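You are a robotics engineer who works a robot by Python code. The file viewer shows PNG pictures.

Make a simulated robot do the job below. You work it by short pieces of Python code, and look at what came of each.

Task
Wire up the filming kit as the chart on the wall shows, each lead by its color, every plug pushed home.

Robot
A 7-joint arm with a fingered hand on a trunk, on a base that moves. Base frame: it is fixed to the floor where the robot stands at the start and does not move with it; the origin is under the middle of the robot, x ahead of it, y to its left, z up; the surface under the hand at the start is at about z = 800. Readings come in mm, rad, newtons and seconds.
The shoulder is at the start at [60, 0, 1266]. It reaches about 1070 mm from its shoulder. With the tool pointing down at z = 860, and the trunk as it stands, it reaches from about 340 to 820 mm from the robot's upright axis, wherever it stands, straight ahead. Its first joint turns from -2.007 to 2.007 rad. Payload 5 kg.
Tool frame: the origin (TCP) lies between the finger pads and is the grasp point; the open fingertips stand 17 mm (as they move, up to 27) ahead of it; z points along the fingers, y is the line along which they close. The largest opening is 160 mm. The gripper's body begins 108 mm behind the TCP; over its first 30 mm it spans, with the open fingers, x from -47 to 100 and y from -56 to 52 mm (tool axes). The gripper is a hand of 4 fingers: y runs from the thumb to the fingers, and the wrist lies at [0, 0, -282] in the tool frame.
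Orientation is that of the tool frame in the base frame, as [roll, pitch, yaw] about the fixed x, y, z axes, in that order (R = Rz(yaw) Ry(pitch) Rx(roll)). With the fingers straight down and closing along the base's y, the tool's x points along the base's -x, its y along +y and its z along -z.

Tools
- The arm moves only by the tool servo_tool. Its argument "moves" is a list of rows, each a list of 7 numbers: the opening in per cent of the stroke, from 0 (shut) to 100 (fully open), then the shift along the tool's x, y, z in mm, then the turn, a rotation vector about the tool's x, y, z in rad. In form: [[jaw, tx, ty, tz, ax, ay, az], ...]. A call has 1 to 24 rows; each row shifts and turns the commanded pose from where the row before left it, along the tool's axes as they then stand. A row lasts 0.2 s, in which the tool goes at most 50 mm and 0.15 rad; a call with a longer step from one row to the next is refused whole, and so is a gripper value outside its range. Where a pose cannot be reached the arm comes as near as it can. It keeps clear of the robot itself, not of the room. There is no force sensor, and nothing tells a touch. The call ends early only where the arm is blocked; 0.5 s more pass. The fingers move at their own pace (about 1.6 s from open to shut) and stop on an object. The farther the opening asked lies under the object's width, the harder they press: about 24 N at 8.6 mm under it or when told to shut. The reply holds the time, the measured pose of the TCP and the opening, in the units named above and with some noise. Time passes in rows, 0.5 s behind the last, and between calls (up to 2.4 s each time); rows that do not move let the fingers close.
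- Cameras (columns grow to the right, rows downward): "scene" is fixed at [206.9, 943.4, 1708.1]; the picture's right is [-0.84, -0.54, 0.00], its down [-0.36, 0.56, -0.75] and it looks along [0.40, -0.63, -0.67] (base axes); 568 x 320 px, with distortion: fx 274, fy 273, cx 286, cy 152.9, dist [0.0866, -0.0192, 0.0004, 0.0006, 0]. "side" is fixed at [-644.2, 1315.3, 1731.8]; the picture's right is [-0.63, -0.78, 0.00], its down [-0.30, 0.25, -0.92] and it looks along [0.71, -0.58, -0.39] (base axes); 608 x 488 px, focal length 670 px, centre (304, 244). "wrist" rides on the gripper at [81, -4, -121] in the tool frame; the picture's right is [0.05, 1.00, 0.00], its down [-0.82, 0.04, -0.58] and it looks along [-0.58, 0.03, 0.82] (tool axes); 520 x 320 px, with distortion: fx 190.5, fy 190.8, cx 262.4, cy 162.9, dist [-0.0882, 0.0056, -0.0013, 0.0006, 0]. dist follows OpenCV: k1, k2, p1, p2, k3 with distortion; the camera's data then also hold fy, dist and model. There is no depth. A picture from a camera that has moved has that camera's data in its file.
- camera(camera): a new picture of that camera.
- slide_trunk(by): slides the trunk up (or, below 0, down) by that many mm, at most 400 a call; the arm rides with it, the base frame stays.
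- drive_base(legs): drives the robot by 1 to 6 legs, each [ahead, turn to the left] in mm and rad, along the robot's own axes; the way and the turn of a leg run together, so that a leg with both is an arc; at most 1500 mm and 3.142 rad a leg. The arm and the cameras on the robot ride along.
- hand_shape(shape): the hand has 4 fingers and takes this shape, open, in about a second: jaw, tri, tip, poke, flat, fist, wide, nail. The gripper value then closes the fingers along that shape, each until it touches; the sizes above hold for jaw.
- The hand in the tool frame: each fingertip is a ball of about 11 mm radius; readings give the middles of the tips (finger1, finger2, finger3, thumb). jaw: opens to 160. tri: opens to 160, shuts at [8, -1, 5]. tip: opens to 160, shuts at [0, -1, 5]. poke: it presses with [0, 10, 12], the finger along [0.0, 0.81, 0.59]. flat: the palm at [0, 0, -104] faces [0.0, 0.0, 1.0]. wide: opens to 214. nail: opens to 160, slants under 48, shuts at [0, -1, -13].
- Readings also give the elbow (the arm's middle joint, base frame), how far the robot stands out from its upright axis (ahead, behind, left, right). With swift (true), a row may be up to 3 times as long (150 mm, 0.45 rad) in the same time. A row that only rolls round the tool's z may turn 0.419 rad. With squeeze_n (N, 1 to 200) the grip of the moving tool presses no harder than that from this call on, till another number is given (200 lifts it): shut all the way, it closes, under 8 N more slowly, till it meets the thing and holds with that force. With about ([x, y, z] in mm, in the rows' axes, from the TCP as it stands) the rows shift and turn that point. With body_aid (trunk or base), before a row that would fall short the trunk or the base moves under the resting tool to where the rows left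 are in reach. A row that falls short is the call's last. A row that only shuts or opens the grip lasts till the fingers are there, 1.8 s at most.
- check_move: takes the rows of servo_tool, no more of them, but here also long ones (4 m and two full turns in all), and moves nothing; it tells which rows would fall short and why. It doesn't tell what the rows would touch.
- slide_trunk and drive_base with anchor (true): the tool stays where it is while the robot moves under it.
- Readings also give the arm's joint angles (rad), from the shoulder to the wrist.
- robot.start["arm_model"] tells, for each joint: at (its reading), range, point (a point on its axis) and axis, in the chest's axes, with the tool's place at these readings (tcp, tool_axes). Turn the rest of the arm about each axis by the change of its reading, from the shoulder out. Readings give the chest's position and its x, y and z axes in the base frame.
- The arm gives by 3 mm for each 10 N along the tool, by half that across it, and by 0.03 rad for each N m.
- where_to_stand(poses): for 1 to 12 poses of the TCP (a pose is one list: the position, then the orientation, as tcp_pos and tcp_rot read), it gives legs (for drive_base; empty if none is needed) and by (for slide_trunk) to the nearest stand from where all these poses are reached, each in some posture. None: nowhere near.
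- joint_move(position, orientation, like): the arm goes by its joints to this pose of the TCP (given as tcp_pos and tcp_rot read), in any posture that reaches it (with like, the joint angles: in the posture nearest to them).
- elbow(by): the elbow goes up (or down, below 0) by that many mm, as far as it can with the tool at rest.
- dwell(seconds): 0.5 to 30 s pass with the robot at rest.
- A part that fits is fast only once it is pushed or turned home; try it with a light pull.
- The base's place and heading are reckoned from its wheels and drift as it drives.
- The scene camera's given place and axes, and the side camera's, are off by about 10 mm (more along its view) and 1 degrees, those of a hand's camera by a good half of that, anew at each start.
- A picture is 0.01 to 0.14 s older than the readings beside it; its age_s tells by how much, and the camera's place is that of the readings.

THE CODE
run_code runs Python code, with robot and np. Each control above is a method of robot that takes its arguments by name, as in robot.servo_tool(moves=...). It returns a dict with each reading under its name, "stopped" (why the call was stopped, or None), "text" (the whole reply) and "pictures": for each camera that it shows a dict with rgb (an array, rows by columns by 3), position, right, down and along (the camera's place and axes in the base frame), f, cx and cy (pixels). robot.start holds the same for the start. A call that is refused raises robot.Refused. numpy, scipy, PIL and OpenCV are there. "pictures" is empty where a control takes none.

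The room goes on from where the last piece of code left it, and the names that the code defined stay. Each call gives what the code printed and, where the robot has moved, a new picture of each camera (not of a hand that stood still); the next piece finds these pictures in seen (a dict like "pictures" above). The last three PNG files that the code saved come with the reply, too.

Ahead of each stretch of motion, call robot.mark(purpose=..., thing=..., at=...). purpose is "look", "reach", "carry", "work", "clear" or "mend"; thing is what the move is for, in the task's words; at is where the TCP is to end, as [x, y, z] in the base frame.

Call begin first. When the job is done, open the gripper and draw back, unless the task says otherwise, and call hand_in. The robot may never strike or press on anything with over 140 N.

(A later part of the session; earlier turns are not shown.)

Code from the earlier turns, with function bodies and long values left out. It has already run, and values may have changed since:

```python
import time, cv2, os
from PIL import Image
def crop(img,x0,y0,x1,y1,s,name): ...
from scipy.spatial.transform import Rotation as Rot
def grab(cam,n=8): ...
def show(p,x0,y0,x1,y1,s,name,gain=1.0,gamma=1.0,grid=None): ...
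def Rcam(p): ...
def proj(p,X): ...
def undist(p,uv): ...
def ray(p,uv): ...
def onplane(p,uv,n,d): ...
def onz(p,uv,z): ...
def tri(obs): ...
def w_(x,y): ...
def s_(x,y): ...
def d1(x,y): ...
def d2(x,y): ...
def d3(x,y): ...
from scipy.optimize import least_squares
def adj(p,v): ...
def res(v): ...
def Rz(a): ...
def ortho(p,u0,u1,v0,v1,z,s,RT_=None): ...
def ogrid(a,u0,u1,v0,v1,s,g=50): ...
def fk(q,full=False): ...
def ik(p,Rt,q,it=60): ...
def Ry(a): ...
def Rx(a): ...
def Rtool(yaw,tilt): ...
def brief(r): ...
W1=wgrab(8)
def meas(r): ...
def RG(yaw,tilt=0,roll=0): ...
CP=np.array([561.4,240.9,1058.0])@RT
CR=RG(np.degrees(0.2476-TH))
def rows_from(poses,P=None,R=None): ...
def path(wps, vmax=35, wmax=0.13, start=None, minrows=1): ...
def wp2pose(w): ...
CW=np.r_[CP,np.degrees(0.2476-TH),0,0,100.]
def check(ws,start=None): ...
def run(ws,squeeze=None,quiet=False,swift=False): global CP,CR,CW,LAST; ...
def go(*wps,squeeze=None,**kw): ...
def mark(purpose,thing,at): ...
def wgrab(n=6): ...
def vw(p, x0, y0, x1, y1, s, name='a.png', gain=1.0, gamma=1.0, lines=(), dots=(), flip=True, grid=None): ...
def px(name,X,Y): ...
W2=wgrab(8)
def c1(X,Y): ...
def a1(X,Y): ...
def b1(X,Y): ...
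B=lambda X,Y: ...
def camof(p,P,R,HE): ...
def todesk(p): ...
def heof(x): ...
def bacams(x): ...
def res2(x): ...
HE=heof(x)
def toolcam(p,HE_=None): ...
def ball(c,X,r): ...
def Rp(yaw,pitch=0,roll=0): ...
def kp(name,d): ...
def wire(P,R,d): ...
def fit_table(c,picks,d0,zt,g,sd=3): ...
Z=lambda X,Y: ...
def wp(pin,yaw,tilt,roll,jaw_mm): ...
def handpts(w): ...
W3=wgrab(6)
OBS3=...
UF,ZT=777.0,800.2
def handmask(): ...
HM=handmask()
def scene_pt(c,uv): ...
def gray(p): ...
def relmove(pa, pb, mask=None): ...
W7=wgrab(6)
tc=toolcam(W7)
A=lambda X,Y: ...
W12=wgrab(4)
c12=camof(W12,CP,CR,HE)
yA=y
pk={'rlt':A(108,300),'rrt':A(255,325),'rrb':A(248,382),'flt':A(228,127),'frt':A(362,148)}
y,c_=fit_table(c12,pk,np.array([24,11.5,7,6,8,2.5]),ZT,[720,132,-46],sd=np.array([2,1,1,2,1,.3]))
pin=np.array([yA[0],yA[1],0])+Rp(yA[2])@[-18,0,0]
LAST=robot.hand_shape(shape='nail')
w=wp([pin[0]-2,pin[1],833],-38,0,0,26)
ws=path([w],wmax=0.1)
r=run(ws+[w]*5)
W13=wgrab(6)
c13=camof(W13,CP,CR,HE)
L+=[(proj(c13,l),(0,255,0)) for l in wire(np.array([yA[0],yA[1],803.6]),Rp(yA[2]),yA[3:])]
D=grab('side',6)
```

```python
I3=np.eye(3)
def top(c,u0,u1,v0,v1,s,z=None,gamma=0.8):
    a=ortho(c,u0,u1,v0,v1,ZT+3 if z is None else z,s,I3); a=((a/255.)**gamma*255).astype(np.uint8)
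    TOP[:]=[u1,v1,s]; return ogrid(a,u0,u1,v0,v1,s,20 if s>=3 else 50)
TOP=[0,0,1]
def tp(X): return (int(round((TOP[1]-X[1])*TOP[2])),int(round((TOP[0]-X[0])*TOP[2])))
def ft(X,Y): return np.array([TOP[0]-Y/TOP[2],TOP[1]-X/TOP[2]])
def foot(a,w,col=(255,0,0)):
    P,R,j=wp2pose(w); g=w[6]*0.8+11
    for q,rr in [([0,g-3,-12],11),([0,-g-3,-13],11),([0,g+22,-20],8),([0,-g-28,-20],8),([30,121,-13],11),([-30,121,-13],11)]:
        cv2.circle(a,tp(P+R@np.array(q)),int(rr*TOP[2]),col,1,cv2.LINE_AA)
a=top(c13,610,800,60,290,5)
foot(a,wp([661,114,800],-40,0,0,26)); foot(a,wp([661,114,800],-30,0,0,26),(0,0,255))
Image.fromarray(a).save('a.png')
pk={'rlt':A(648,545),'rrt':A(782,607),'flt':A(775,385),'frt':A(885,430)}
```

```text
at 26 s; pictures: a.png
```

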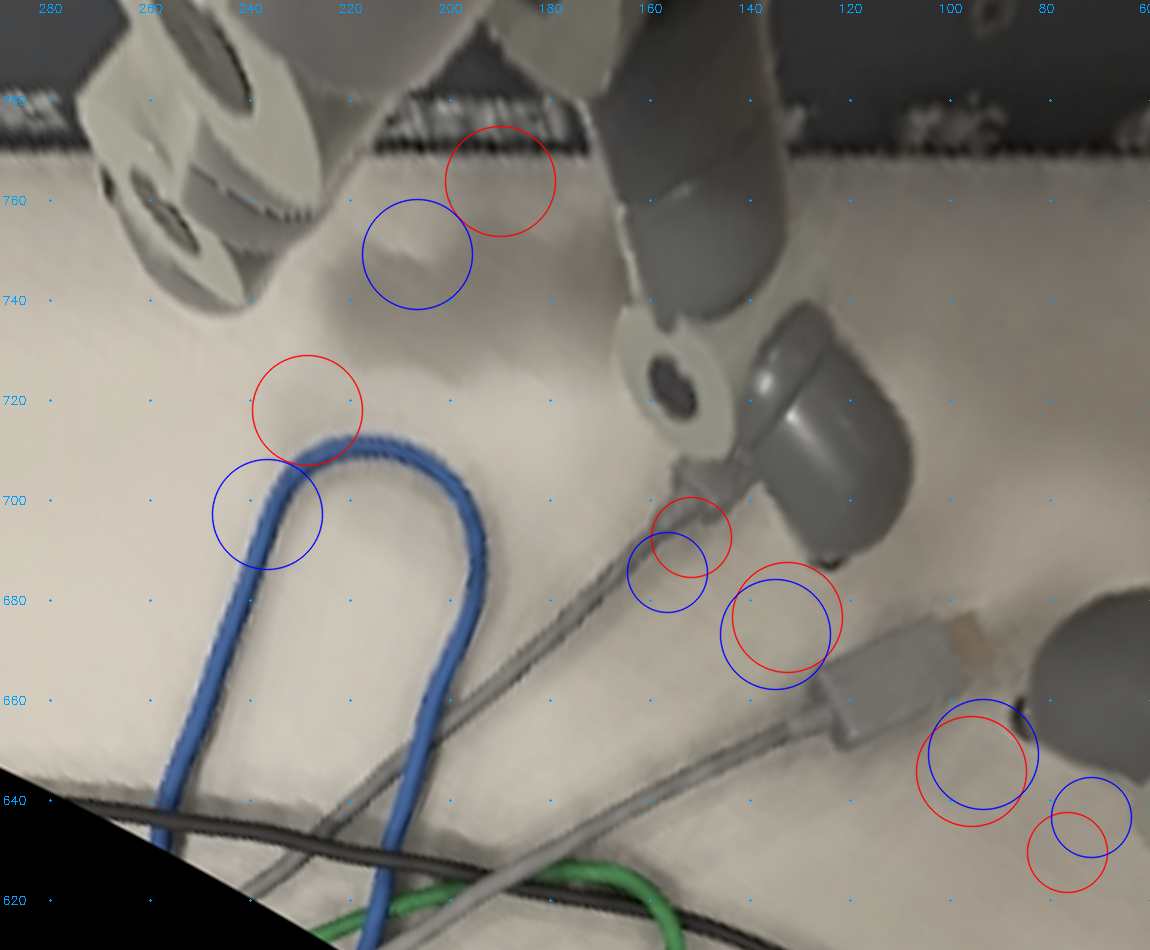

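```python
def lum(p):
    if 'lum' not in p: p['lum']=np.ascontiguousarray(np.log(p['img']+25).astype(np.float32))
    return p['lum']
def patch(c,p,X,e1,e2,h1,h2,res):
    a,b=np.meshgrid(np.arange(-h1,h1+1)*res,np.arange(-h2,h2+1)*res)
    Pn=X+a[...,None]*e1+b[...,None]*e2
    uv=proj(c,Pn.reshape(-1,3)).reshape(a.shape+(2,)).astype(np.float32)
    return cv2.remap(lum(p),uv[...,0],uv[...,1],cv2.INTER_CUBIC),uv
def match(ca,pa,cb,pb,X,e1,e2,size=6,srch=5,mask=None):
    # size: half width in pixels of the coarser view
    da=np.linalg.norm(X-ca['position']); db=np.linalg.norm(X-cb['position'])
    if (X-cb['position'])@cb['along']<0.45*db: return None
    res=max(da,db)/190/3; h=int(size*3); sr=int(np.ceil(srch/res))
    Tm,_=patch(ca,pa,X,e1,e2,h,h,res); I,uv=patch(cb,pb,X,e1,e2,h+sr,h+sr,res)
    u=uv[sr:-sr,sr:-sr].reshape(-1,2)
    if u[:,0].min()<2 or u[:,0].max()>517 or u[:,1].min()<2 or u[:,1].max()>317: return None
    if mask is not None and (mask[u[:,1].astype(int),u[:,0].astype(int)]==0).mean()>0.02: return None
    hp=lambda z: cv2.GaussianBlur(z,(0,0),1.8)
    C=cv2.matchTemplate(hp(I),hp(Tm),cv2.TM_CCOEFF_NORMED); j,i=np.unravel_index(C.argmax(),C.shape)
    if not(0<j<C.shape[0]-1 and 0<i<C.shape[1]-1): return None
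    g=np.array([C[j,i+1]-C[j,i-1],C[j+1,i]-C[j-1,i]])/2; hxy=(C[j+1,i+1]+C[j-1,i-1]-C[j+1,i-1]-C[j-1,i+1])/4
    H=np.array([[C[j,i+1]+C[j,i-1]-2*C[j,i],hxy],[hxy,C[j+1,i]+C[j-1,i]-2*C[j,i]]]); ev=np.linalg.eigvalsh(-H)
    if ev[0]<=0 or ev[0]<0.08*ev[1]: return None
    d=np.clip(-np.linalg.solve(H,g),-1,1)
    return proj(cb,X+((i+d[0]-sr)*e1+(j+d[1]-sr)*e2)*res),C[j,i]
EU,EV,EZ=np.eye(3)
HMo=np.full((320,520),255,np.uint8)
for poly in [[(95,320),(100,190),(118,150),(135,130),(165,130),(172,220),(200,290)],[(310,290),(340,175),(360,110),(440,120),(450,320)],[(0,320),(60,300),(150,275),(400,275),(520,310),(520,320)]]: cv2.fillPoly(HMo,[np.array(poly,np.int32)],0)
VS={1:W1,2:W2,3:W3,7:W7,12:W12,13:W13}
MK={k:(HMo if k==1 else HM) for k in VS}
def tracks(CS,refs):
    T=[]
    for k in refs:
        f=cv2.goodFeaturesToTrack(gray(VS[k]),250,0.004,7,mask=cv2.erode(MK[k],np.ones((13,13))))[:,0]
        X,ok=scene_pt(CS[k],f)
        for uv,Xi in zip(f[ok],X[ok]):
            face=Xi[0]>UF-1
            if face and not ZT+4<Xi[2]<ZT+42: continue
            if not face and 635<Xi[0]<700 and 85<Xi[1]<175: continue
            e=(EV,EZ) if face else (EU,EV); ob={k:uv}
            for m in VS:
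                if m==k: continue
                rr=match(CS[k],VS[k],CS[m],VS[m],Xi,*e,size=5,srch=6,mask=MK[m])
                if rr and rr[1]>0.85: ob[m]=rr[0]
            if len(ob)>=3: T.append((Xi,face,ob))
    return T
CS={k:camof(w,w['CP'],w['CR'],HE) for k,w in VS.items()}
t=time.time(); TR=tracks(CS,[1,2,12,13]); print(len(TR),sum(t_[1] for t_ in TR),{k:sum(k in t_[2] for t_ in TR) for k in VS},time.time()-t)
```

```text
162 9 {1: 85, 2: 138, 3: 91, 7: 101, 12: 146, 13: 127} 4.095760345458984
at 26 s; pictures: none, as the robot has not moved
```

```python
def rect(c,uf,v0,v1,z0,z1,s,gamma=0.6,gain=1.0):
    vv,zz=np.meshgrid(v1-np.arange(int((v1-v0)*s))/s,z1-np.arange(int((z1-z0)*s))/s)
    X=np.stack([np.full_like(vv,uf),vv,zz],-1).reshape(-1,3); uv=proj(c,X).reshape(vv.shape+(2,)).astype(np.float32)
    a=cv2.remap(c['img'],uv[...,0],uv[...,1],cv2.INTER_CUBIC)
    return np.ascontiguousarray((np.clip(a*gain/255,0,1)**gamma*255).astype(np.uint8))
ks=[2,7,12,13]
Image.fromarray(np.vstack([rect(CS[k],UF,10,335,792,856,4) for k in ks])).save('a.png')
def rp(k,X,Y): return proj(CS[k],[UF,335-X/4,856-(Y-256*ks.index(k))/4])
```

```text
at 26 s; pictures: a.png
```

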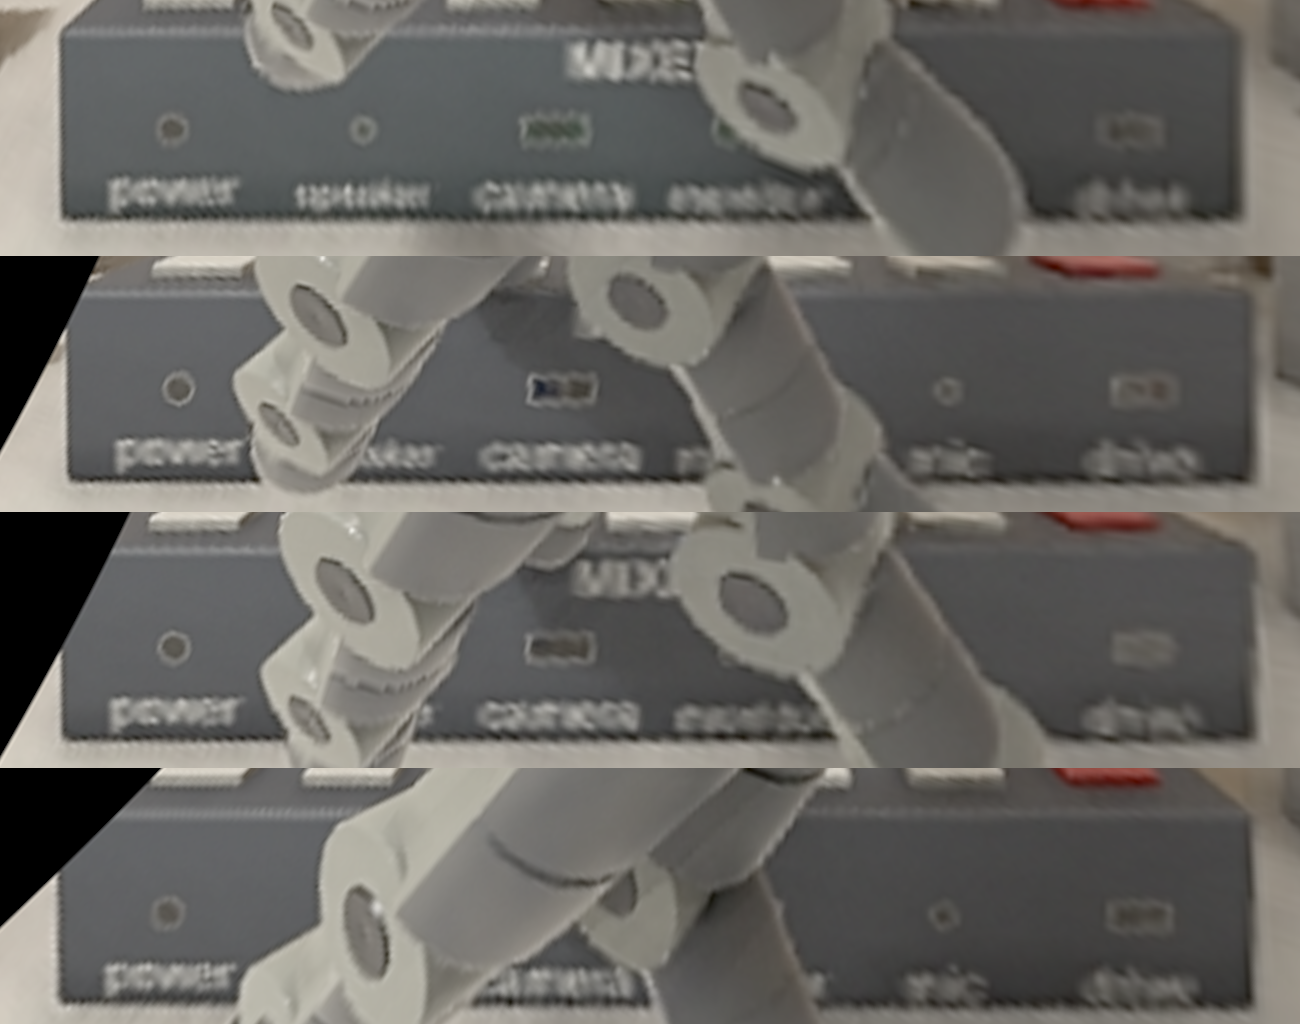

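```python
FP={2:{'s0':(172,130),'s1':(363,130),'s2':(555,130),'s5':(1130,131),'bl':(62,218),'br':(1244,219),'tl':(61,33),'tr':(1243,36)},
7:{'s0':(178,388),'s2':(562,389),'s4':(948,390),'s5':(1144,391),'bl':(69,480),'br':(1255,484),'tl':(68,291),'tr':(1254,294)},
12:{'s0':(174,647),'s2':(560,648),'s5':(1144,650),'bl':(63,739),'br':(1256,740),'tr':(1255,552)},
13:{'s0':(167,913),'s4':(944,915),'s5':(1139,916),'bl':(58,1004),'br':(1252,1006),'tr':(1251,816)}}
FO={k:{n:rp(k,*xy) for n,xy in d_.items()} for k,d_ in FP.items()}
FO[1]={'s0':c1(1298,194),'s1':c1(1163,186),'s2':c1(1023,178),'s3':c1(884,167),'s4':c1(741,160),'s5':c1(598,153),'bl':c1(1355,161),'br':c1(521,109),'tr':c1(498,203)}
FO[3]={'s0':OBS3['s_pow'],'s2':OBS3['s_cam'],'s5':OBS3['s_drv'],'bl':OBS3['mix_bot_fl'],'tl':OBS3['mix_top_fl'],'br':OBS3['mix_bot_fr']}
def facept(n,m):
    uf,dth,v0,pitch,zt,hs,H,mg=m
    v_={'l':v0+mg,'r':v0-5*pitch-mg}[n[1]] if n[0]!='s' else v0-int(n[1])*pitch
    z={'s':zt+hs,'b':zt,'t':zt+H}[n[0]]
    return np.array([uf+dth*(v_-170),v_,z])
keys=list(VS); nk=len(keys)
def ba3(TR,x0=None,intr=False):
    def unpack(x):
        HE_=heof(x); cs={}
        for i,k in enumerate(keys):
            d=x[17+6*i:23+6*i]; w=VS[k]; c=camof(w,w['CP']+d[:3],Rot.from_rotvec(d[3:]).as_matrix()@w['CR'],HE_)
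            c['cx']=262.4+x[14]; c['cy']=162.9+x[15]; c['f']=190.5*(1+x[16]); c['fy']=190.8*(1+x[16]); cs[k]=c
        return cs
    idx={k:([j for j,t_ in enumerate(TR) if k in t_[2]],np.array([t_[2][k] for t_ in TR if k in t_[2]])) for k in keys}
    isf=np.array([t_[1] for t_ in TR]); n0=17+6*nk
    # pose prior: mean of command and reading
    pri=np.concatenate([np.r_[0.4*(VS[k]['tcp']-VS[k]['CP']),0.5*Rot.from_matrix(VS[k]['R']@VS[k]['CR'].T).as_rotvec()] for k in keys])
    def f(x):
        cs=unpack(x); m=x[6:14]; X=x[n0:].reshape(-1,3)
        r=[x[:6]/np.r_[[4]*3,[.008]*3],x[14:17]/[.5,.5,.003],(x[17:n0]-pri)/np.tile([.6,.6,.5,.002,.002,.003],nk)]
        for k in keys:
            r.append(((proj(cs[k],X[idx[k][0]])-idx[k][1])/0.35).ravel())
            r.append(((proj(cs[k],[facept(n,m) for n in FO[k]])-np.array(list(FO[k].values())))/0.2).ravel())
        r.append(np.where(isf,(X[:,0]-m[0]-m[1]*(X[:,1]-170))/0.5,(X[:,2]-m[4]-4)/5))
        return np.concatenate(r)
    x0=np.r_[np.zeros(6),777,0,292,48,800.2,22.5,47,27,0,0,0,np.zeros(6*nk),np.array([t_[0] for t_ in TR]).ravel()]
    o=least_squares(f,x0,loss='cauchy',x_scale='jac',max_nfev=40)
    return o,unpack(o.x)
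t=time.time(); o,cs3=ba3(TR); x=o.x; sd=np.sqrt(np.diag(np.linalg.inv(o.jac.T@o.jac)))
print('HE',x[:6],sd[:6]); print('mixer',x[6:14],sd[6:14]); print('intr',x[14:17],sd[14:17]); print(x[17:17+6*nk].reshape(-1,6)); print(o.cost,len(o.fun),time.time()-t)
for k in keys: print(k,np.abs(proj(cs3[k],[facept(n,x[6:14]) for n in FO[k]])-np.array(list(FO[k].values()))).max(1).round(1))
```

```text
HE [ 0. -0. -0.  0.  0. -0.] [3.319 2.995 3.711 0.006 0.006 0.008]
mixer [777.    0.  292.   48.  800.2  22.5  47.   27. ] [8.615 0.028 5.952 1.596 7.55  3.838 5.932 2.715]
intr [ 0.  0. -0.] [0.489 0.492 0.003]
[[ 0. -0. -0. -0. -0.  0.]
 [-0. -0. -0. -0.  0. -0.]
 [-0.  0. -0. -0.  0.  0.]
 [-0.  0. -0. -0.  0.  0.]
 [-0.  0.  0.  0.  0.  0.]
 [-0. -0.  0. -0.  0.  0.]]
2270.7529557448047 1669 19.247848510742188
1 [1.3 1.4 1.4 1.8 1.7 1.5 1.1 1.7 0.7]
2 [1.1 0.5 0.3 1.2 1.3 0.7 1.  1.7]
3 [1.6 0.3 1.2 1.5 1.2 1.4]
7 [3.  2.3 1.4 1.6 2.3 1.9 3.  2.3]
12 [2.1 2.  2.1 1.1 1.8 2.5]
13 [2.6 3.9 4.4 2.  3.8 4.8]
at 26 s; pictures: none, as the robot has not moved
```

```python
def gn(f,x0,it=12,c=2.0,nprior=0,blocks=None,eps=None):
    x=np.array(x0,float); n=len(x)
    for i in range(it):
        r=f(x)
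        if i<4 or i%3==0:
            J=np.empty((len(r),n))
            for j in range(n):
                y=x.copy(); y[j]+=1e-5; J[:,j]=(f(y)-r)/1e-5
        cc=c*max(1,4-i); w=1/(1+(r/cc)**2); w[:nprior]=1
        H=J.T@(J*w[:,None]); dx=-np.linalg.solve(H+1e-9*np.eye(n),J.T@(w*r)); x+=dx
    class O: pass
    o=O(); o.x=x; o.fun=f(x); o.sd=np.sqrt(np.diag(np.linalg.inv(H+1e-9*np.eye(n)))); o.cost=float((w*o.fun**2).sum()); return o
_ls=least_squares
def least_squares(f,x0,**kw): return gn(f,x0,nprior=9+6*nk)
t=time.time(); o,cs3=ba3(TR); least_squares=_ls; x=o.x; sd=o.sd
print('HE',x[:6],sd[:6]); print('mixer',x[6:14],sd[6:14]); print('intr',x[14:17],sd[14:17]); print(x[17:17+6*nk].reshape(-1,6)); print(o.cost,len(o.fun),time.time()-t)
for k in keys: print(k,np.abs(proj(cs3[k],[facept(n,x[6:14]) for n in FO[k]])-np.array(list(FO[k].values()))).max(1).round(1))
print(heof(x))
```

```text
HE [ 5.151  2.096 -6.792  0.007 -0.004 -0.01 ] [1.181 1.547 1.416 0.002 0.002 0.003]
mixer [773.783  -0.004 298.011  48.277 802.42   22.83   47.098  27.791] [1.157 0.004 1.817 0.199 1.357 0.137 0.22  0.155]
intr [-0.23  -0.649 -0.003] [0.376 0.371 0.002]
[[-0.458 -0.752 -0.463  0.005 -0.002  0.001]
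 [-1.209 -0.877 -0.337  0.001  0.001 -0.002]
 [-1.74  -0.12   0.35  -0.     0.004 -0.005]
 [ 0.079  1.047  0.256 -0.     0.001  0.001]
 [ 0.697  0.782 -0.12   0.    -0.001 -0.002]
 [ 0.007 -0.451 -0.211  0.001  0.002  0.003]]
1099.1073610975031 1669 6.050236940383911
1 [0.5 0.4 0.5 0.4 0.1 0.3 0.1 0.4 1.9]
2 [0.2 0.1 0.1 0.2 0.3 0.3 0.  0.3]
3 [0.1 0.2 0.2 0.3 0.3 0.6]
7 [0.2 0.3 0.2 0.1 0.3 0.1 0.2 0.2]
12 [0.1 0.3 0.2 0.  0.2 0.1]
13 [0.2 0.1 0.2 0.  0.2 0.3]
(array([  85.451,   -2.104, -128.692]), array([[ 0.061,  0.998,  0.008],
       [-0.814,  0.054, -0.579],
       [-0.578,  0.029,  0.815]]))
at 26 s; pictures: none, as the robot has not moved
```

```python
HE=heof(x); INTR=dict(cx=262.4+x[14],cy=162.9+x[15],f=190.5*(1+x[16]),fy=190.8*(1+x[16])); MX=x[6:14].copy(); UF=MX[0]; ZT=MX[4]
def camof(p,P,R,HE_=None):
    HE_=HE if HE_ is None else HE_
    q=dict(p); q['position']=P+R@HE_[0]; M=HE_[1]@R.T; q['right'],q['down'],q['along']=M; q.update(INTR); return q
def cam(p): return camof(p,p['CP'],p['CR'])
tc=toolcam(W13)
L=[(ball(tc,t,11),(255,0,0)) for t in [LAST['fingertips'][1],LAST['fingertips'][3]]]
vw(W13,205,110,315,195,12,'a.png',gamma=0.7,lines=L);
a=top(cs3[13],620,790,70,270,5); foot(a,wp([661,118,800],-40,0,0,26)); Image.fromarray(a).save('b.png')
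```

```text
at 26 s; pictures: a.png, b.png
```

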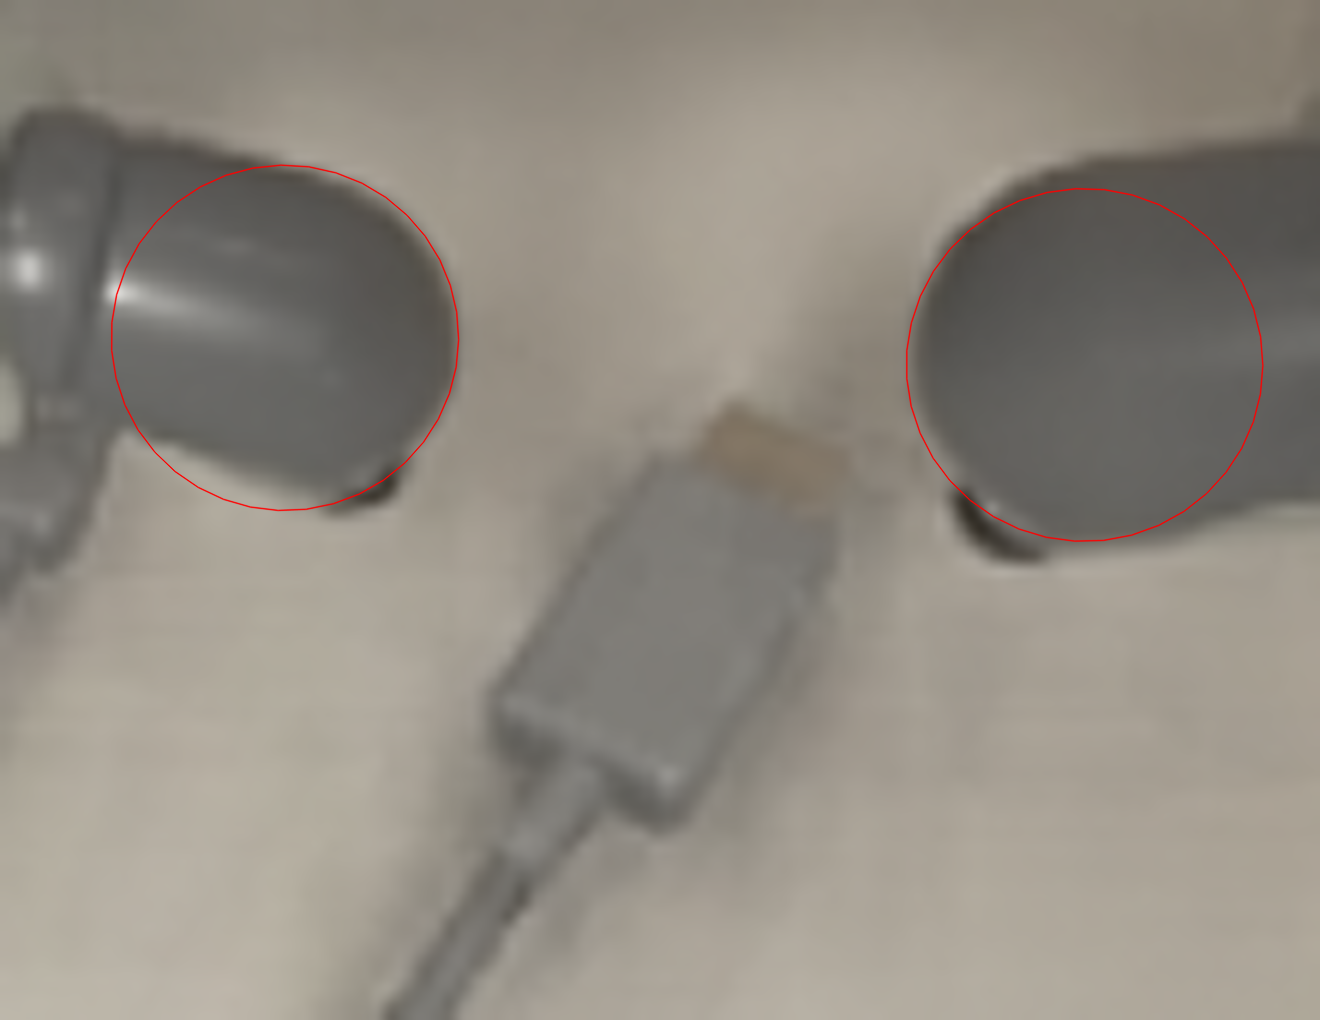

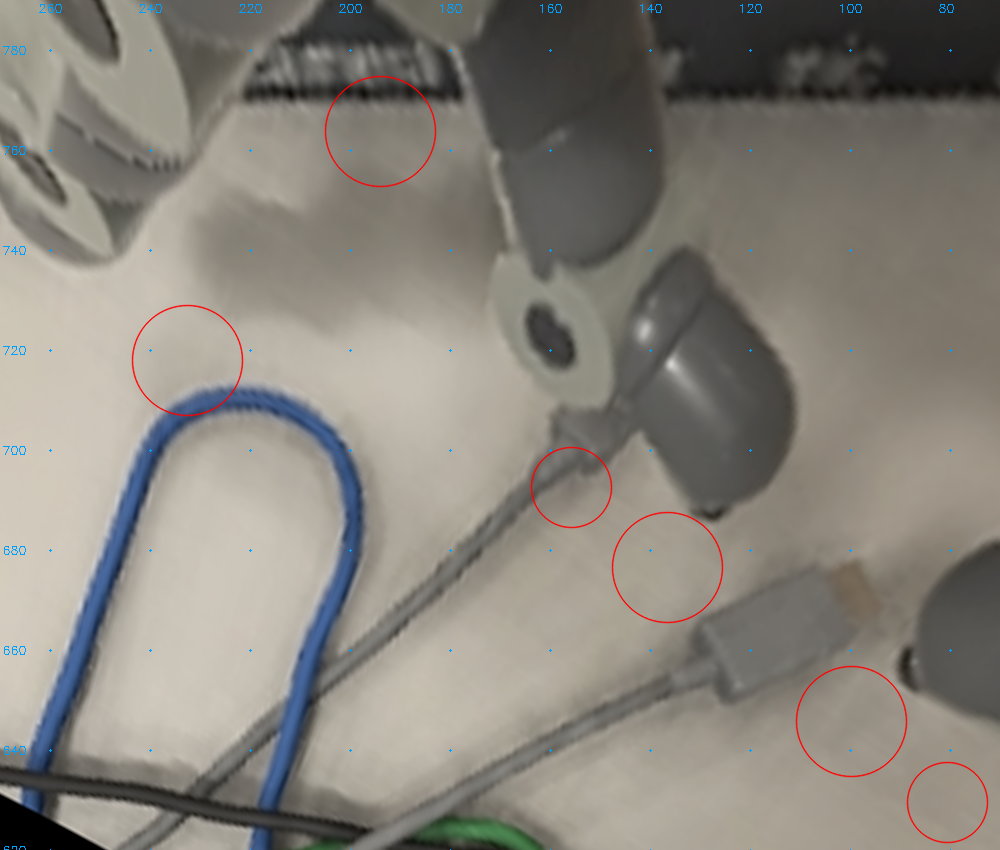

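```python
mark('reach','gray lead, big plug',[662,120,805])
PIN=np.array([0,-1.1,-12.8])
def handpts(w,g=None):
    P,R,j=wp2pose(w); g=(w[6]*1.6+2)/2+11.2 if g is None else g/2+11.2
    return {k:(P+R@np.array(v_)).round(1) for k,v_ in {'fing':[0,g-1.1,-11.7],'thumb':[0,-g-1.1,-13.8],'sp_front':[-30,123.5,-13.5],'sp_rear':[30,123.5,-13.5],'cam':[100,0,-108]}.items()}
yaw=-40; l=np.array([-np.sin(np.radians(yaw)),np.cos(np.radians(yaw))])
pin=np.array([660.5,120.3])-1.5*l
w1=wp([pin[0]-1,pin[1]+1,830],yaw,24,7,26); w2=wp([*pin,819.5],yaw,24,7,26); print(handpts(w2))
r=go(w1,w2,wmax=0.1,vmax=10); print(r['fingertips'])
W14=wgrab(4); c14=cam(W14)
L=[(ball(tc,t,11),(255,0,0)) for t in [LAST['fingertips'][1],LAST['fingertips'][3]]]
vw(W14,205,115,315,195,10,'a.png',gamma=0.7,lines=L);
```

```text
{'fing': array([676. , 138.1, 821.6]), 'thumb': array([643.1, 100.2, 817.3]), 'sp_front': array([758.8, 195.3, 847.4]), 'sp_rear': array([718.7, 232.8, 823.2]), 'cam': array([557. , 199.3, 865.6])}
t 27.7 cmd [665.1 117.7 808.  -40.   24.    7.   16.2] err [-0.8 -1.8  0.8] [ 0.06 -0.01  0.12] w 26.7 q [ 0.25  0.98  0.14  2.09  0.7  -0.48 -1.48] tips [0.1, 24.1, -11.7] [0.4, -26.4, -13.4]
[[29.8, 125.1, -14.5], [0.1, 24.1, -11.7], [-30.0, 124.8, -14.7], [0.4, -26.4, -13.4]]
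at 28 s; pictures: scene, wrist, side, a.png
```

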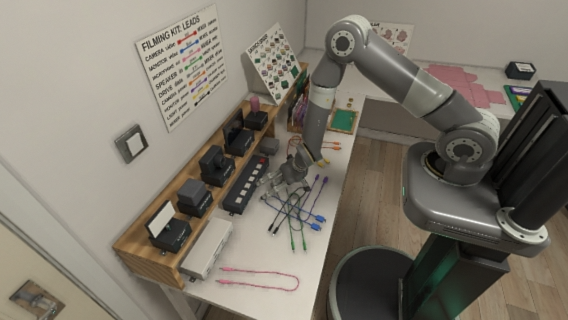

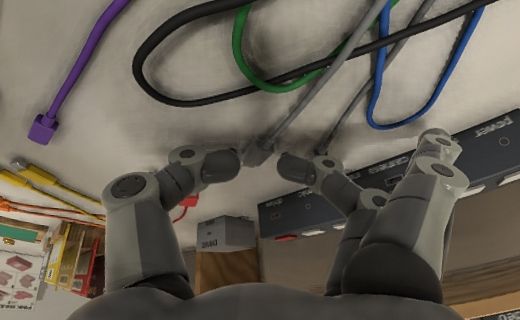

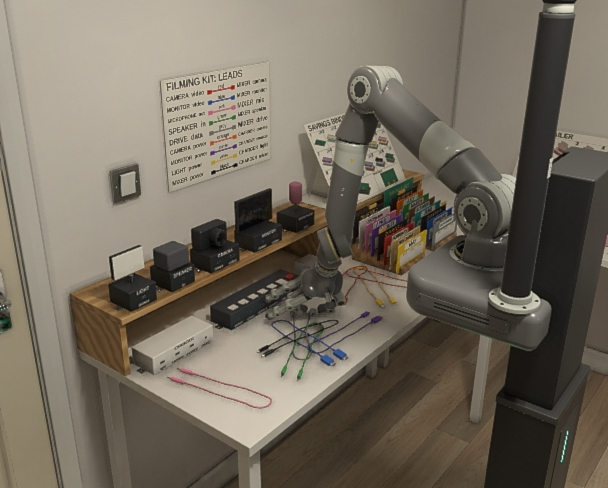

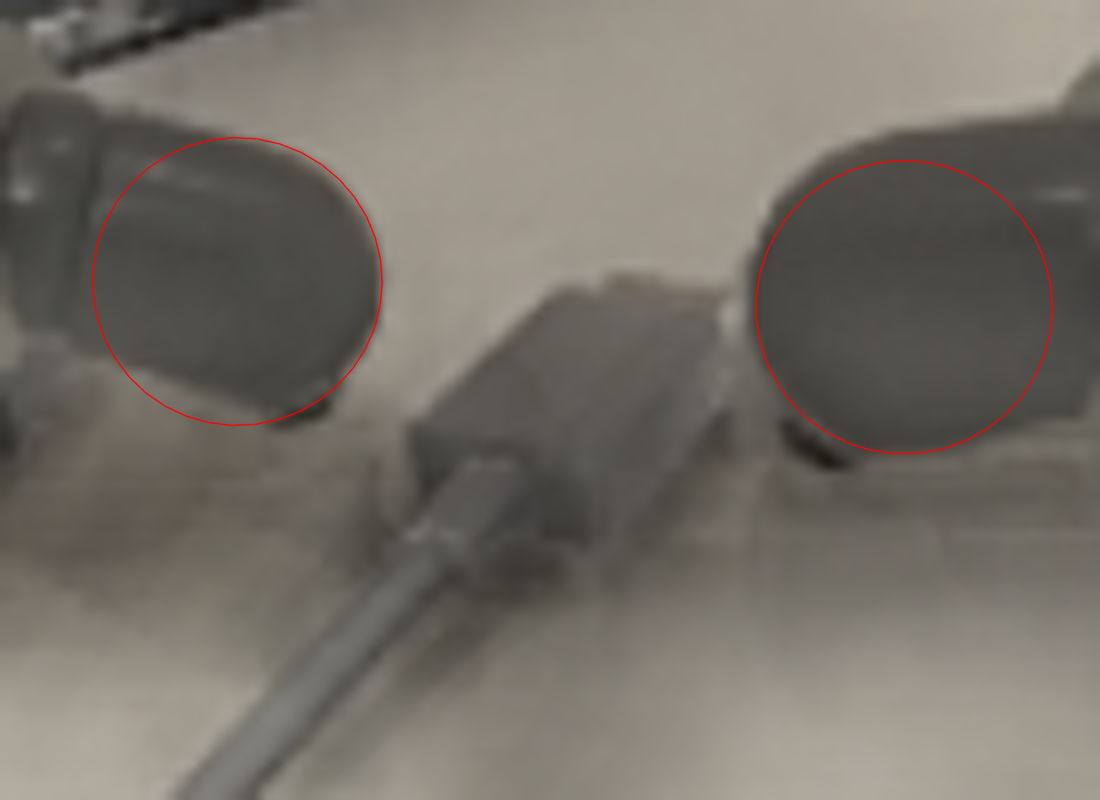

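```python
w2=wp([pin[0]-0.5,pin[1],815.4],yaw,24,5.5,26); print(handpts(w2))
w3=w2.copy(); w3[6]=0
r=run([w2]); W15=wgrab(3)
r=run([w3],squeeze=5); print(r['fingertips'])
W16=wgrab(4)
a=vw(W15,215,115,305,185,9,None,gamma=0.7); b=vw(W16,215,115,305,185,9,None,gamma=0.7); Image.fromarray(np.hstack([a,b])).save('a.png')
```

```text
{'fing': array([675.6, 138.2, 816.8]), 'thumb': array([642.5, 100.1, 813.9]), 'sp_front': array([758.7, 195.8, 840.1]), 'sp_rear': array([718.3, 232.8, 815.8]), 'cam': array([557.2, 200.2, 861.6])}
t 28.4 cmd [664.4 117.5 803.9 -40.   24.    5.5  16.2] err [ 1.  -0.3  0.4] [-0.02 -0.07 -0.09] w 26.7 q [ 0.2   0.98  0.11  2.08  0.74 -0.46 -1.51] tips [0.1, 24.1, -11.7] [0.4, -26.4, -13.4]
t 29.5 cmd [664.4 117.5 803.9 -40.   24.    5.5   0. ] err [ 1.  -0.1 -0.1] [-0.02 -0.07 -0.09] w 11.8 q [ 0.2   0.98  0.11  2.08  0.74 -0.46 -1.51] tips [-0.7, 13.6, -12.1] [0.0, -20.5, -13.7]
[[30.5, 121.3, -11.8], [-0.7, 13.6, -12.1], [-31.0, 122.0, -11.5], [0.0, -20.5, -13.7]]
at 30 s; pictures: scene, wrist, side, a.png
```

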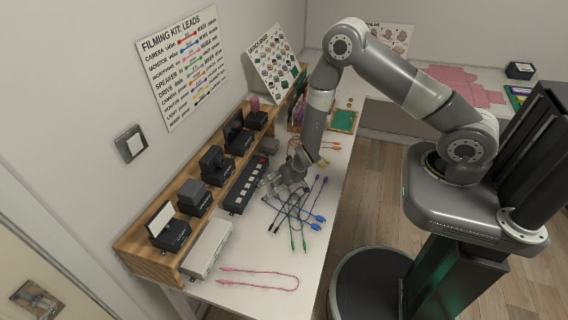

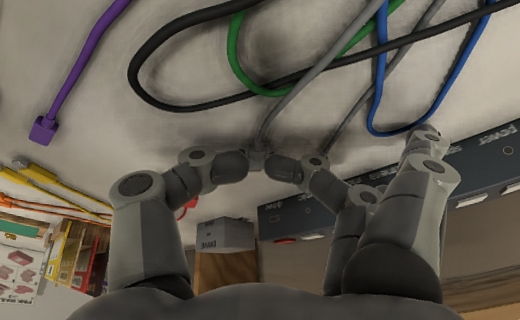

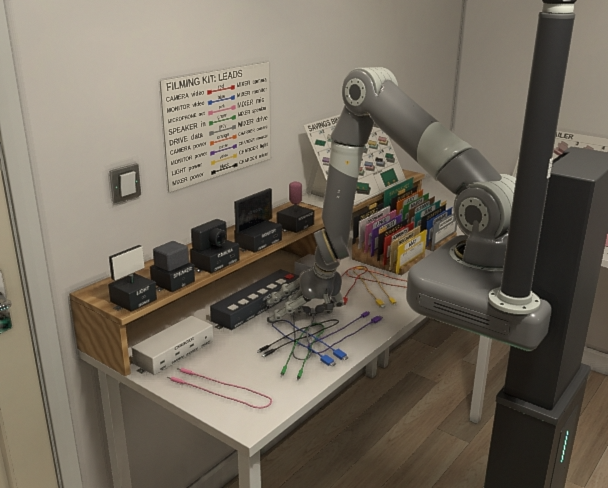

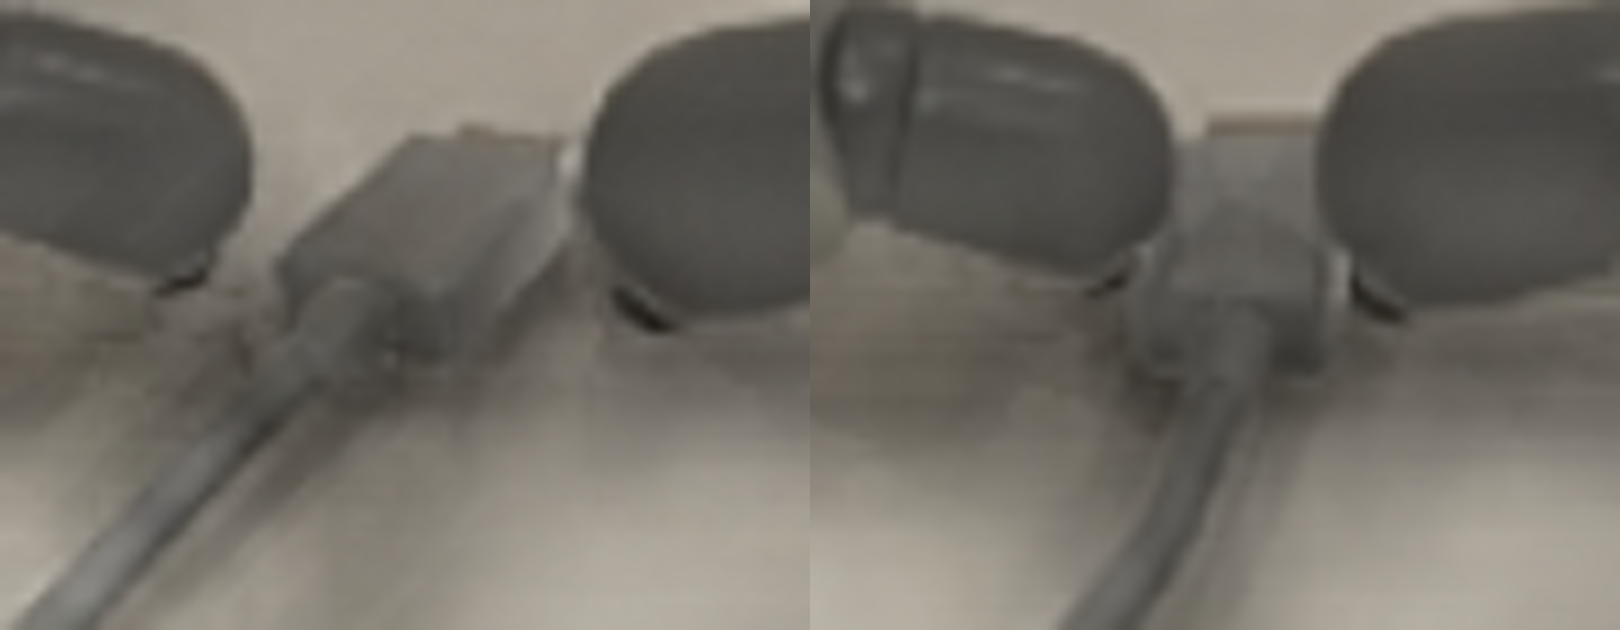

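```python
mark('carry','gray lead, big plug',[750,57,825])
w=CW.copy(); ws=[w+np.array([0,0,k,0,0,0,0]) for k in (5,13,21)]
r=run(ws); print(r['fingertips'])
W17=wgrab(4)
a=vw(W16,215,115,305,185,9,None,gamma=0.7); b=vw(W17,215,115,305,185,9,None,gamma=0.7); Image.fromarray(np.hstack([a,b])).save('a.png')
```

```text
t 30.9 cmd [664.4 117.5 824.9 -40.   24.    5.5   0. ] err [ 0.6  1.5 -0.8] [ 0.05 -0.06  0.1 ] w 9.7 q [ 0.18  0.93  0.09  2.11  0.75 -0.43 -1.52] tips [-0.7, 13.6, -12.1] [-0.1, -18.9, -14.4]
[[29.5, 107.9, -1.1], [-0.7, 13.6, -12.1], [-29.8, 99.7, 1.9], [-0.1, -18.9, -14.4]]
at 31 s; pictures: scene, wrist, side, a.png
```

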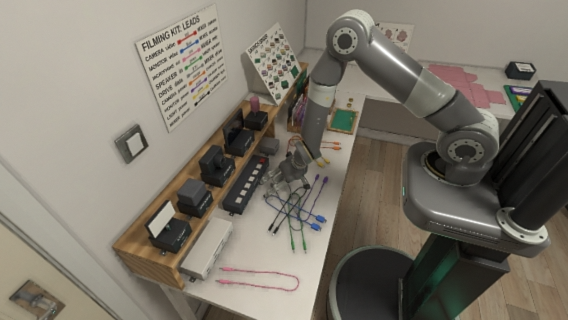

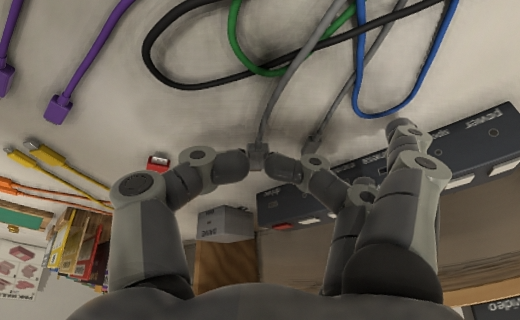

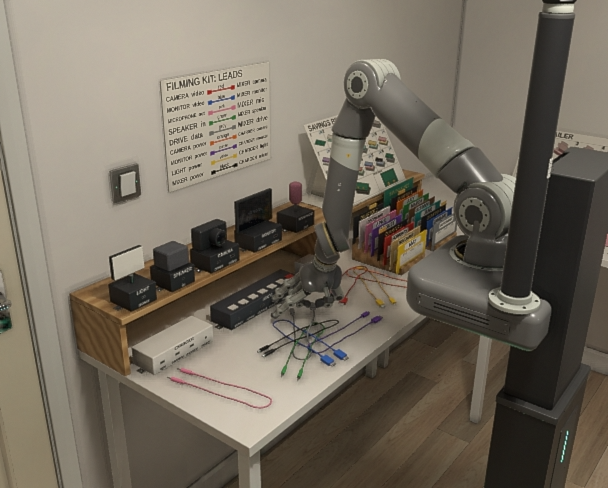

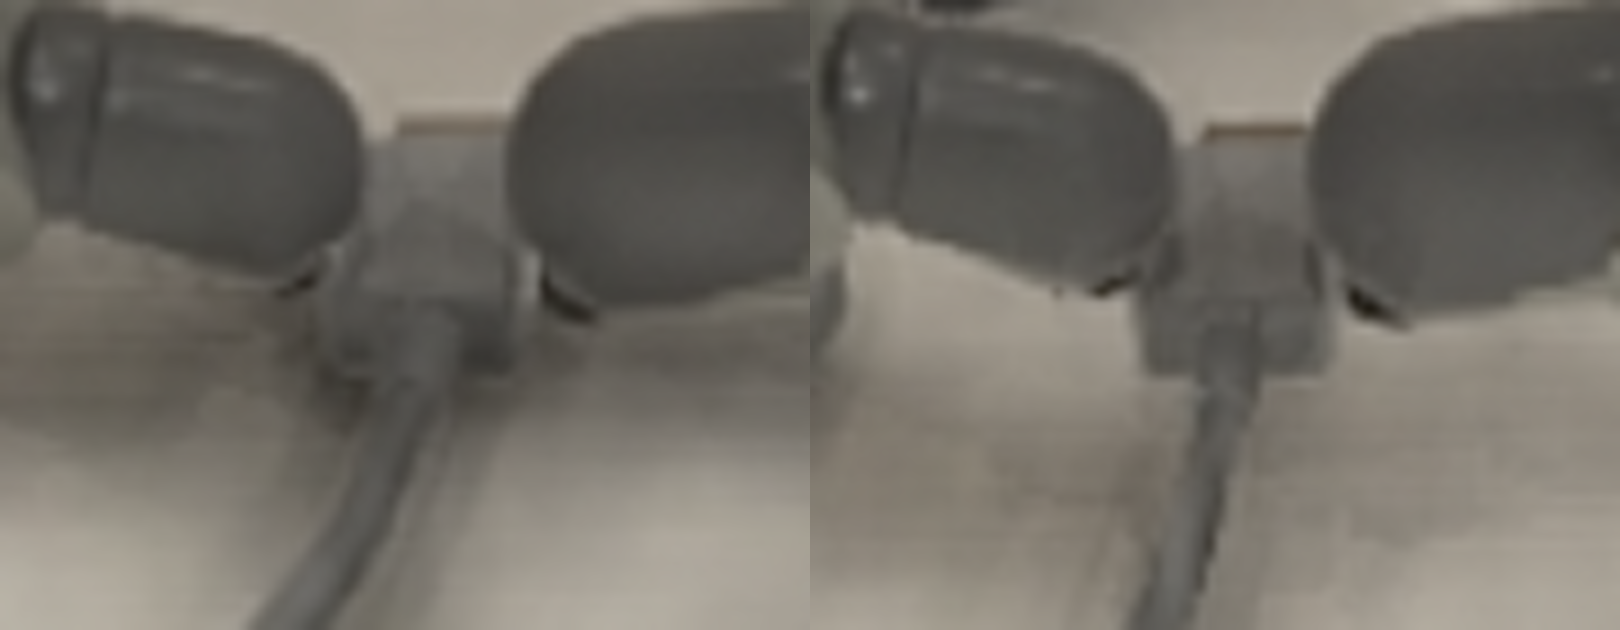

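```python
PIN=np.array([0,-2.5,-13.0])
r=go(wp([668,103,840],-22,24,5.5,0),wp([695,72,840],-3,24,5.5,0),wp([722,57,837],0,24,5.5,0),squeeze=12,wmax=0.1,vmax=20); print(r['fingertips'])
W18=wgrab(6)
vw(W18,205,115,315,215,10,'a.png',gamma=0.7);
```

```text
t 33.4 cmd [727.3  60.6 825.4   0.   24.    5.5   0. ] err [1.4 0.7 0.2] [0.08 0.04 0.16] w 7.7 q [ 0.64  1.02  0.32  1.86 -0.12 -0.05 -1.9 ] tips [0.0, 13.2, -11.0] [-0.1, -18.9, -14.4]
[[30.1, 96.5, 4.5], [0.0, 13.2, -11.0], [-29.9, 95.2, 4.3], [-0.1, -18.9, -14.4]]
at 34 s; pictures: scene, wrist, side, a.png
```

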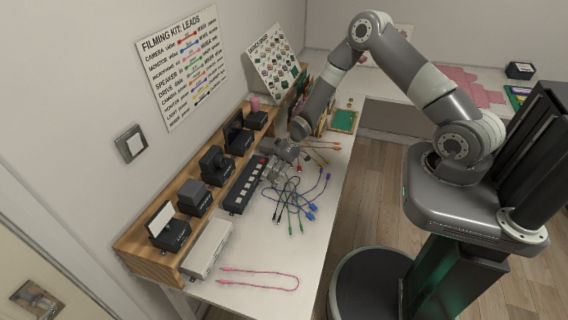

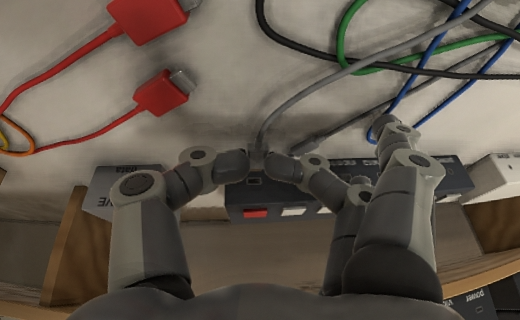

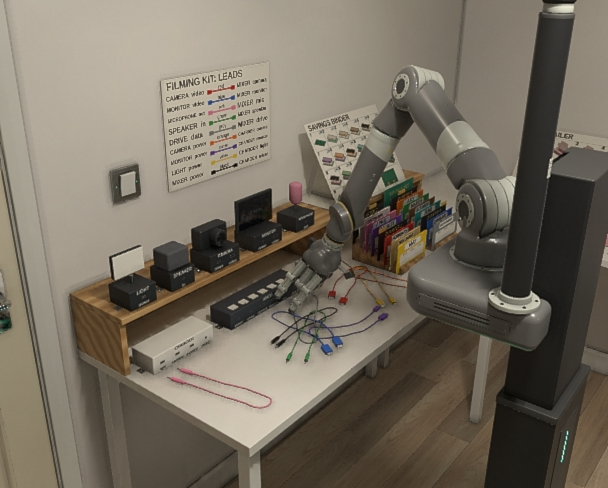

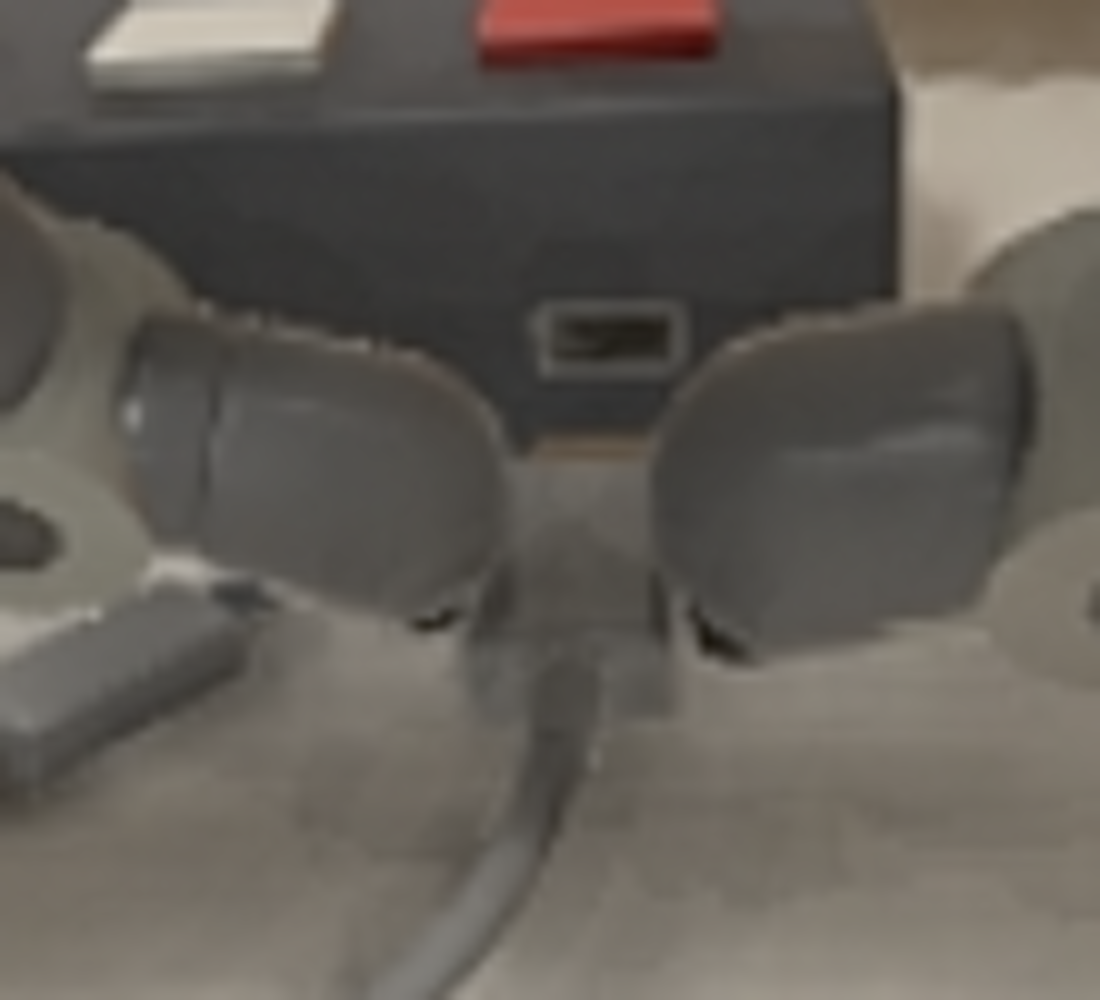

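```python
w=CW.copy(); w[6]=4/1.6
r=run([w]*3,squeeze=200); print(r['fingertips'])
W19=wgrab(4)
a=vw(W18,215,125,305,195,9,None,gamma=0.7); b=vw(W19,215,125,305,195,9,None,gamma=0.7); Image.fromarray(np.hstack([a,b])).save('a.png')
```

```text
t 34.9 cmd [727.3  60.6 825.4   0.   24.    5.5   2.5] err [ 1.4  1.  -0.1] [0.08 0.04 0.16] w 8.0 q [ 0.64  1.02  0.32  1.86 -0.12 -0.06 -1.9 ] tips [0.0, 13.2, -11.0] [-0.1, -18.9, -14.4]
[[29.8, 100.0, 2.1], [0.0, 13.2, -11.0], [-30.3, 100.1, 2.3], [-0.1, -18.9, -14.4]]
at 35 s; pictures: scene, wrist, side, a.png
```

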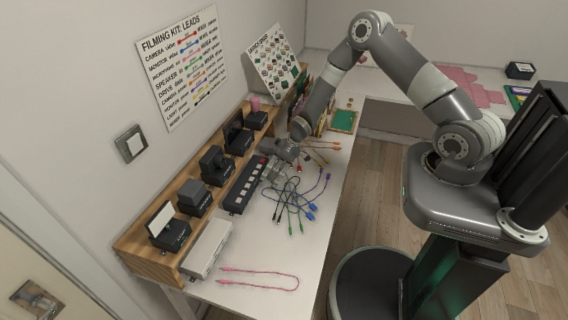

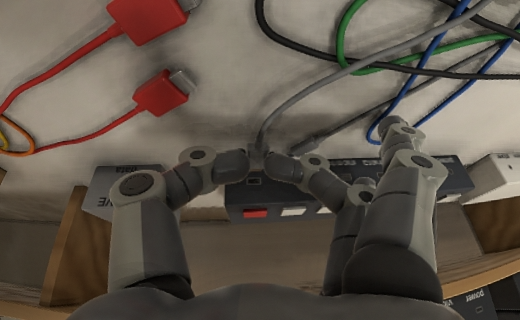

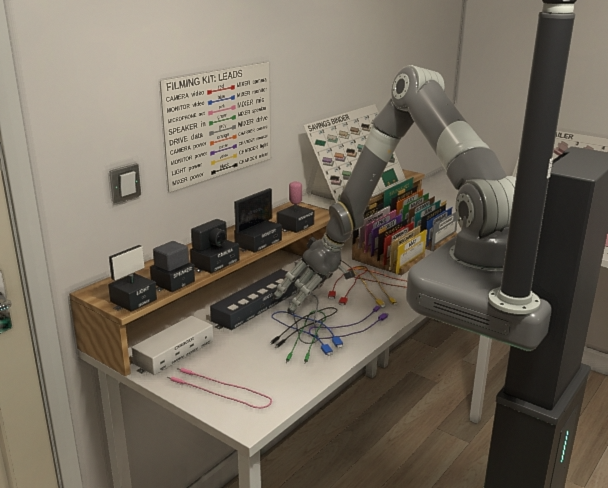

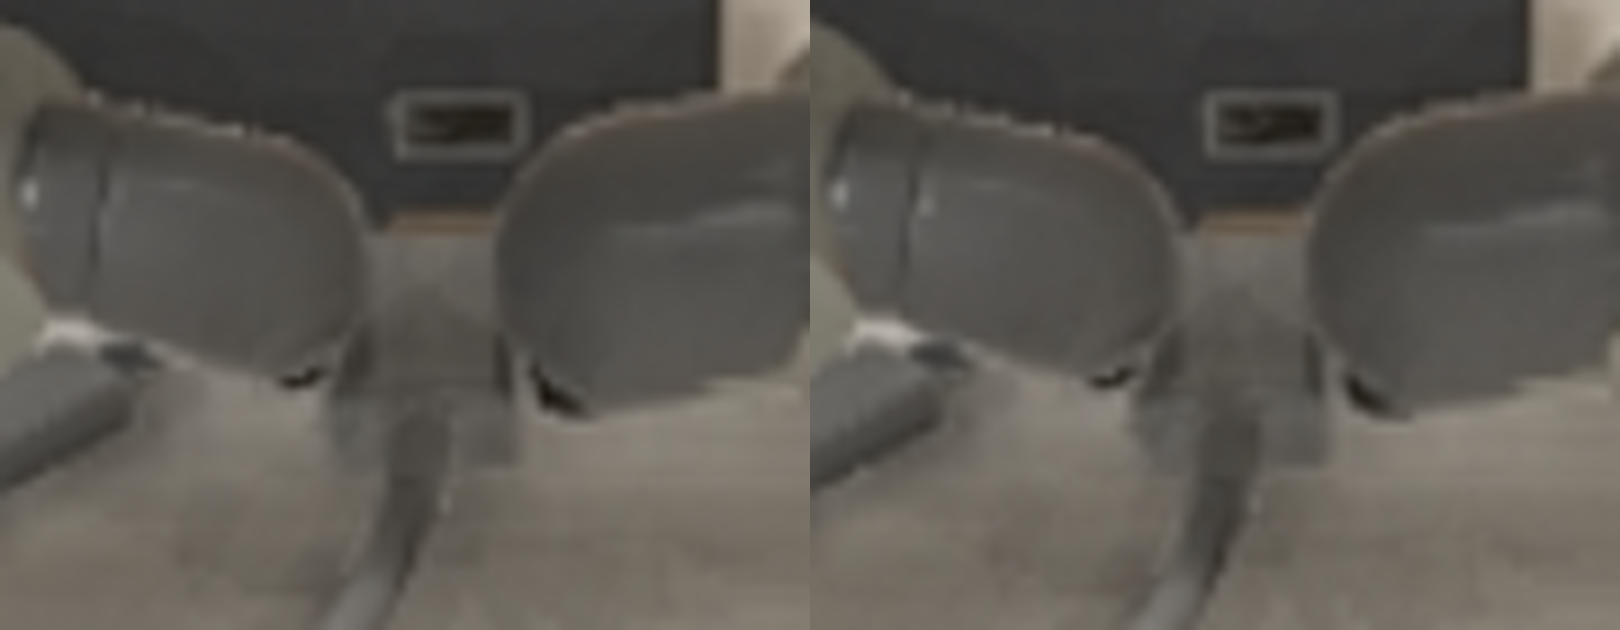

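```python
w=CW.copy()
r=run([w]*5,squeeze=3); print(r['fingertips'])
W20=wgrab(4)
a=vw(W19,215,125,305,195,9,None,gamma=0.7); b=vw(W20,215,125,305,195,9,None,gamma=0.7); Image.fromarray(np.hstack([a,b])).save('a.png')
```

```text
t 36.1 cmd [727.3  60.6 825.4   0.   24.    5.5   2.5] err [ 1.4  1.  -0.1] [0.08 0.04 0.16] w 7.9 q [ 0.64  1.02  0.32  1.86 -0.12 -0.06 -1.9 ] tips [0.0, 13.2, -11.0] [-0.1, -18.9, -14.4]
[[29.7, 108.9, -3.2], [0.0, 13.2, -11.0], [-29.7, 109.6, -2.4], [-0.1, -18.9, -14.4]]
at 36 s; pictures: scene, wrist, side, a.png
```

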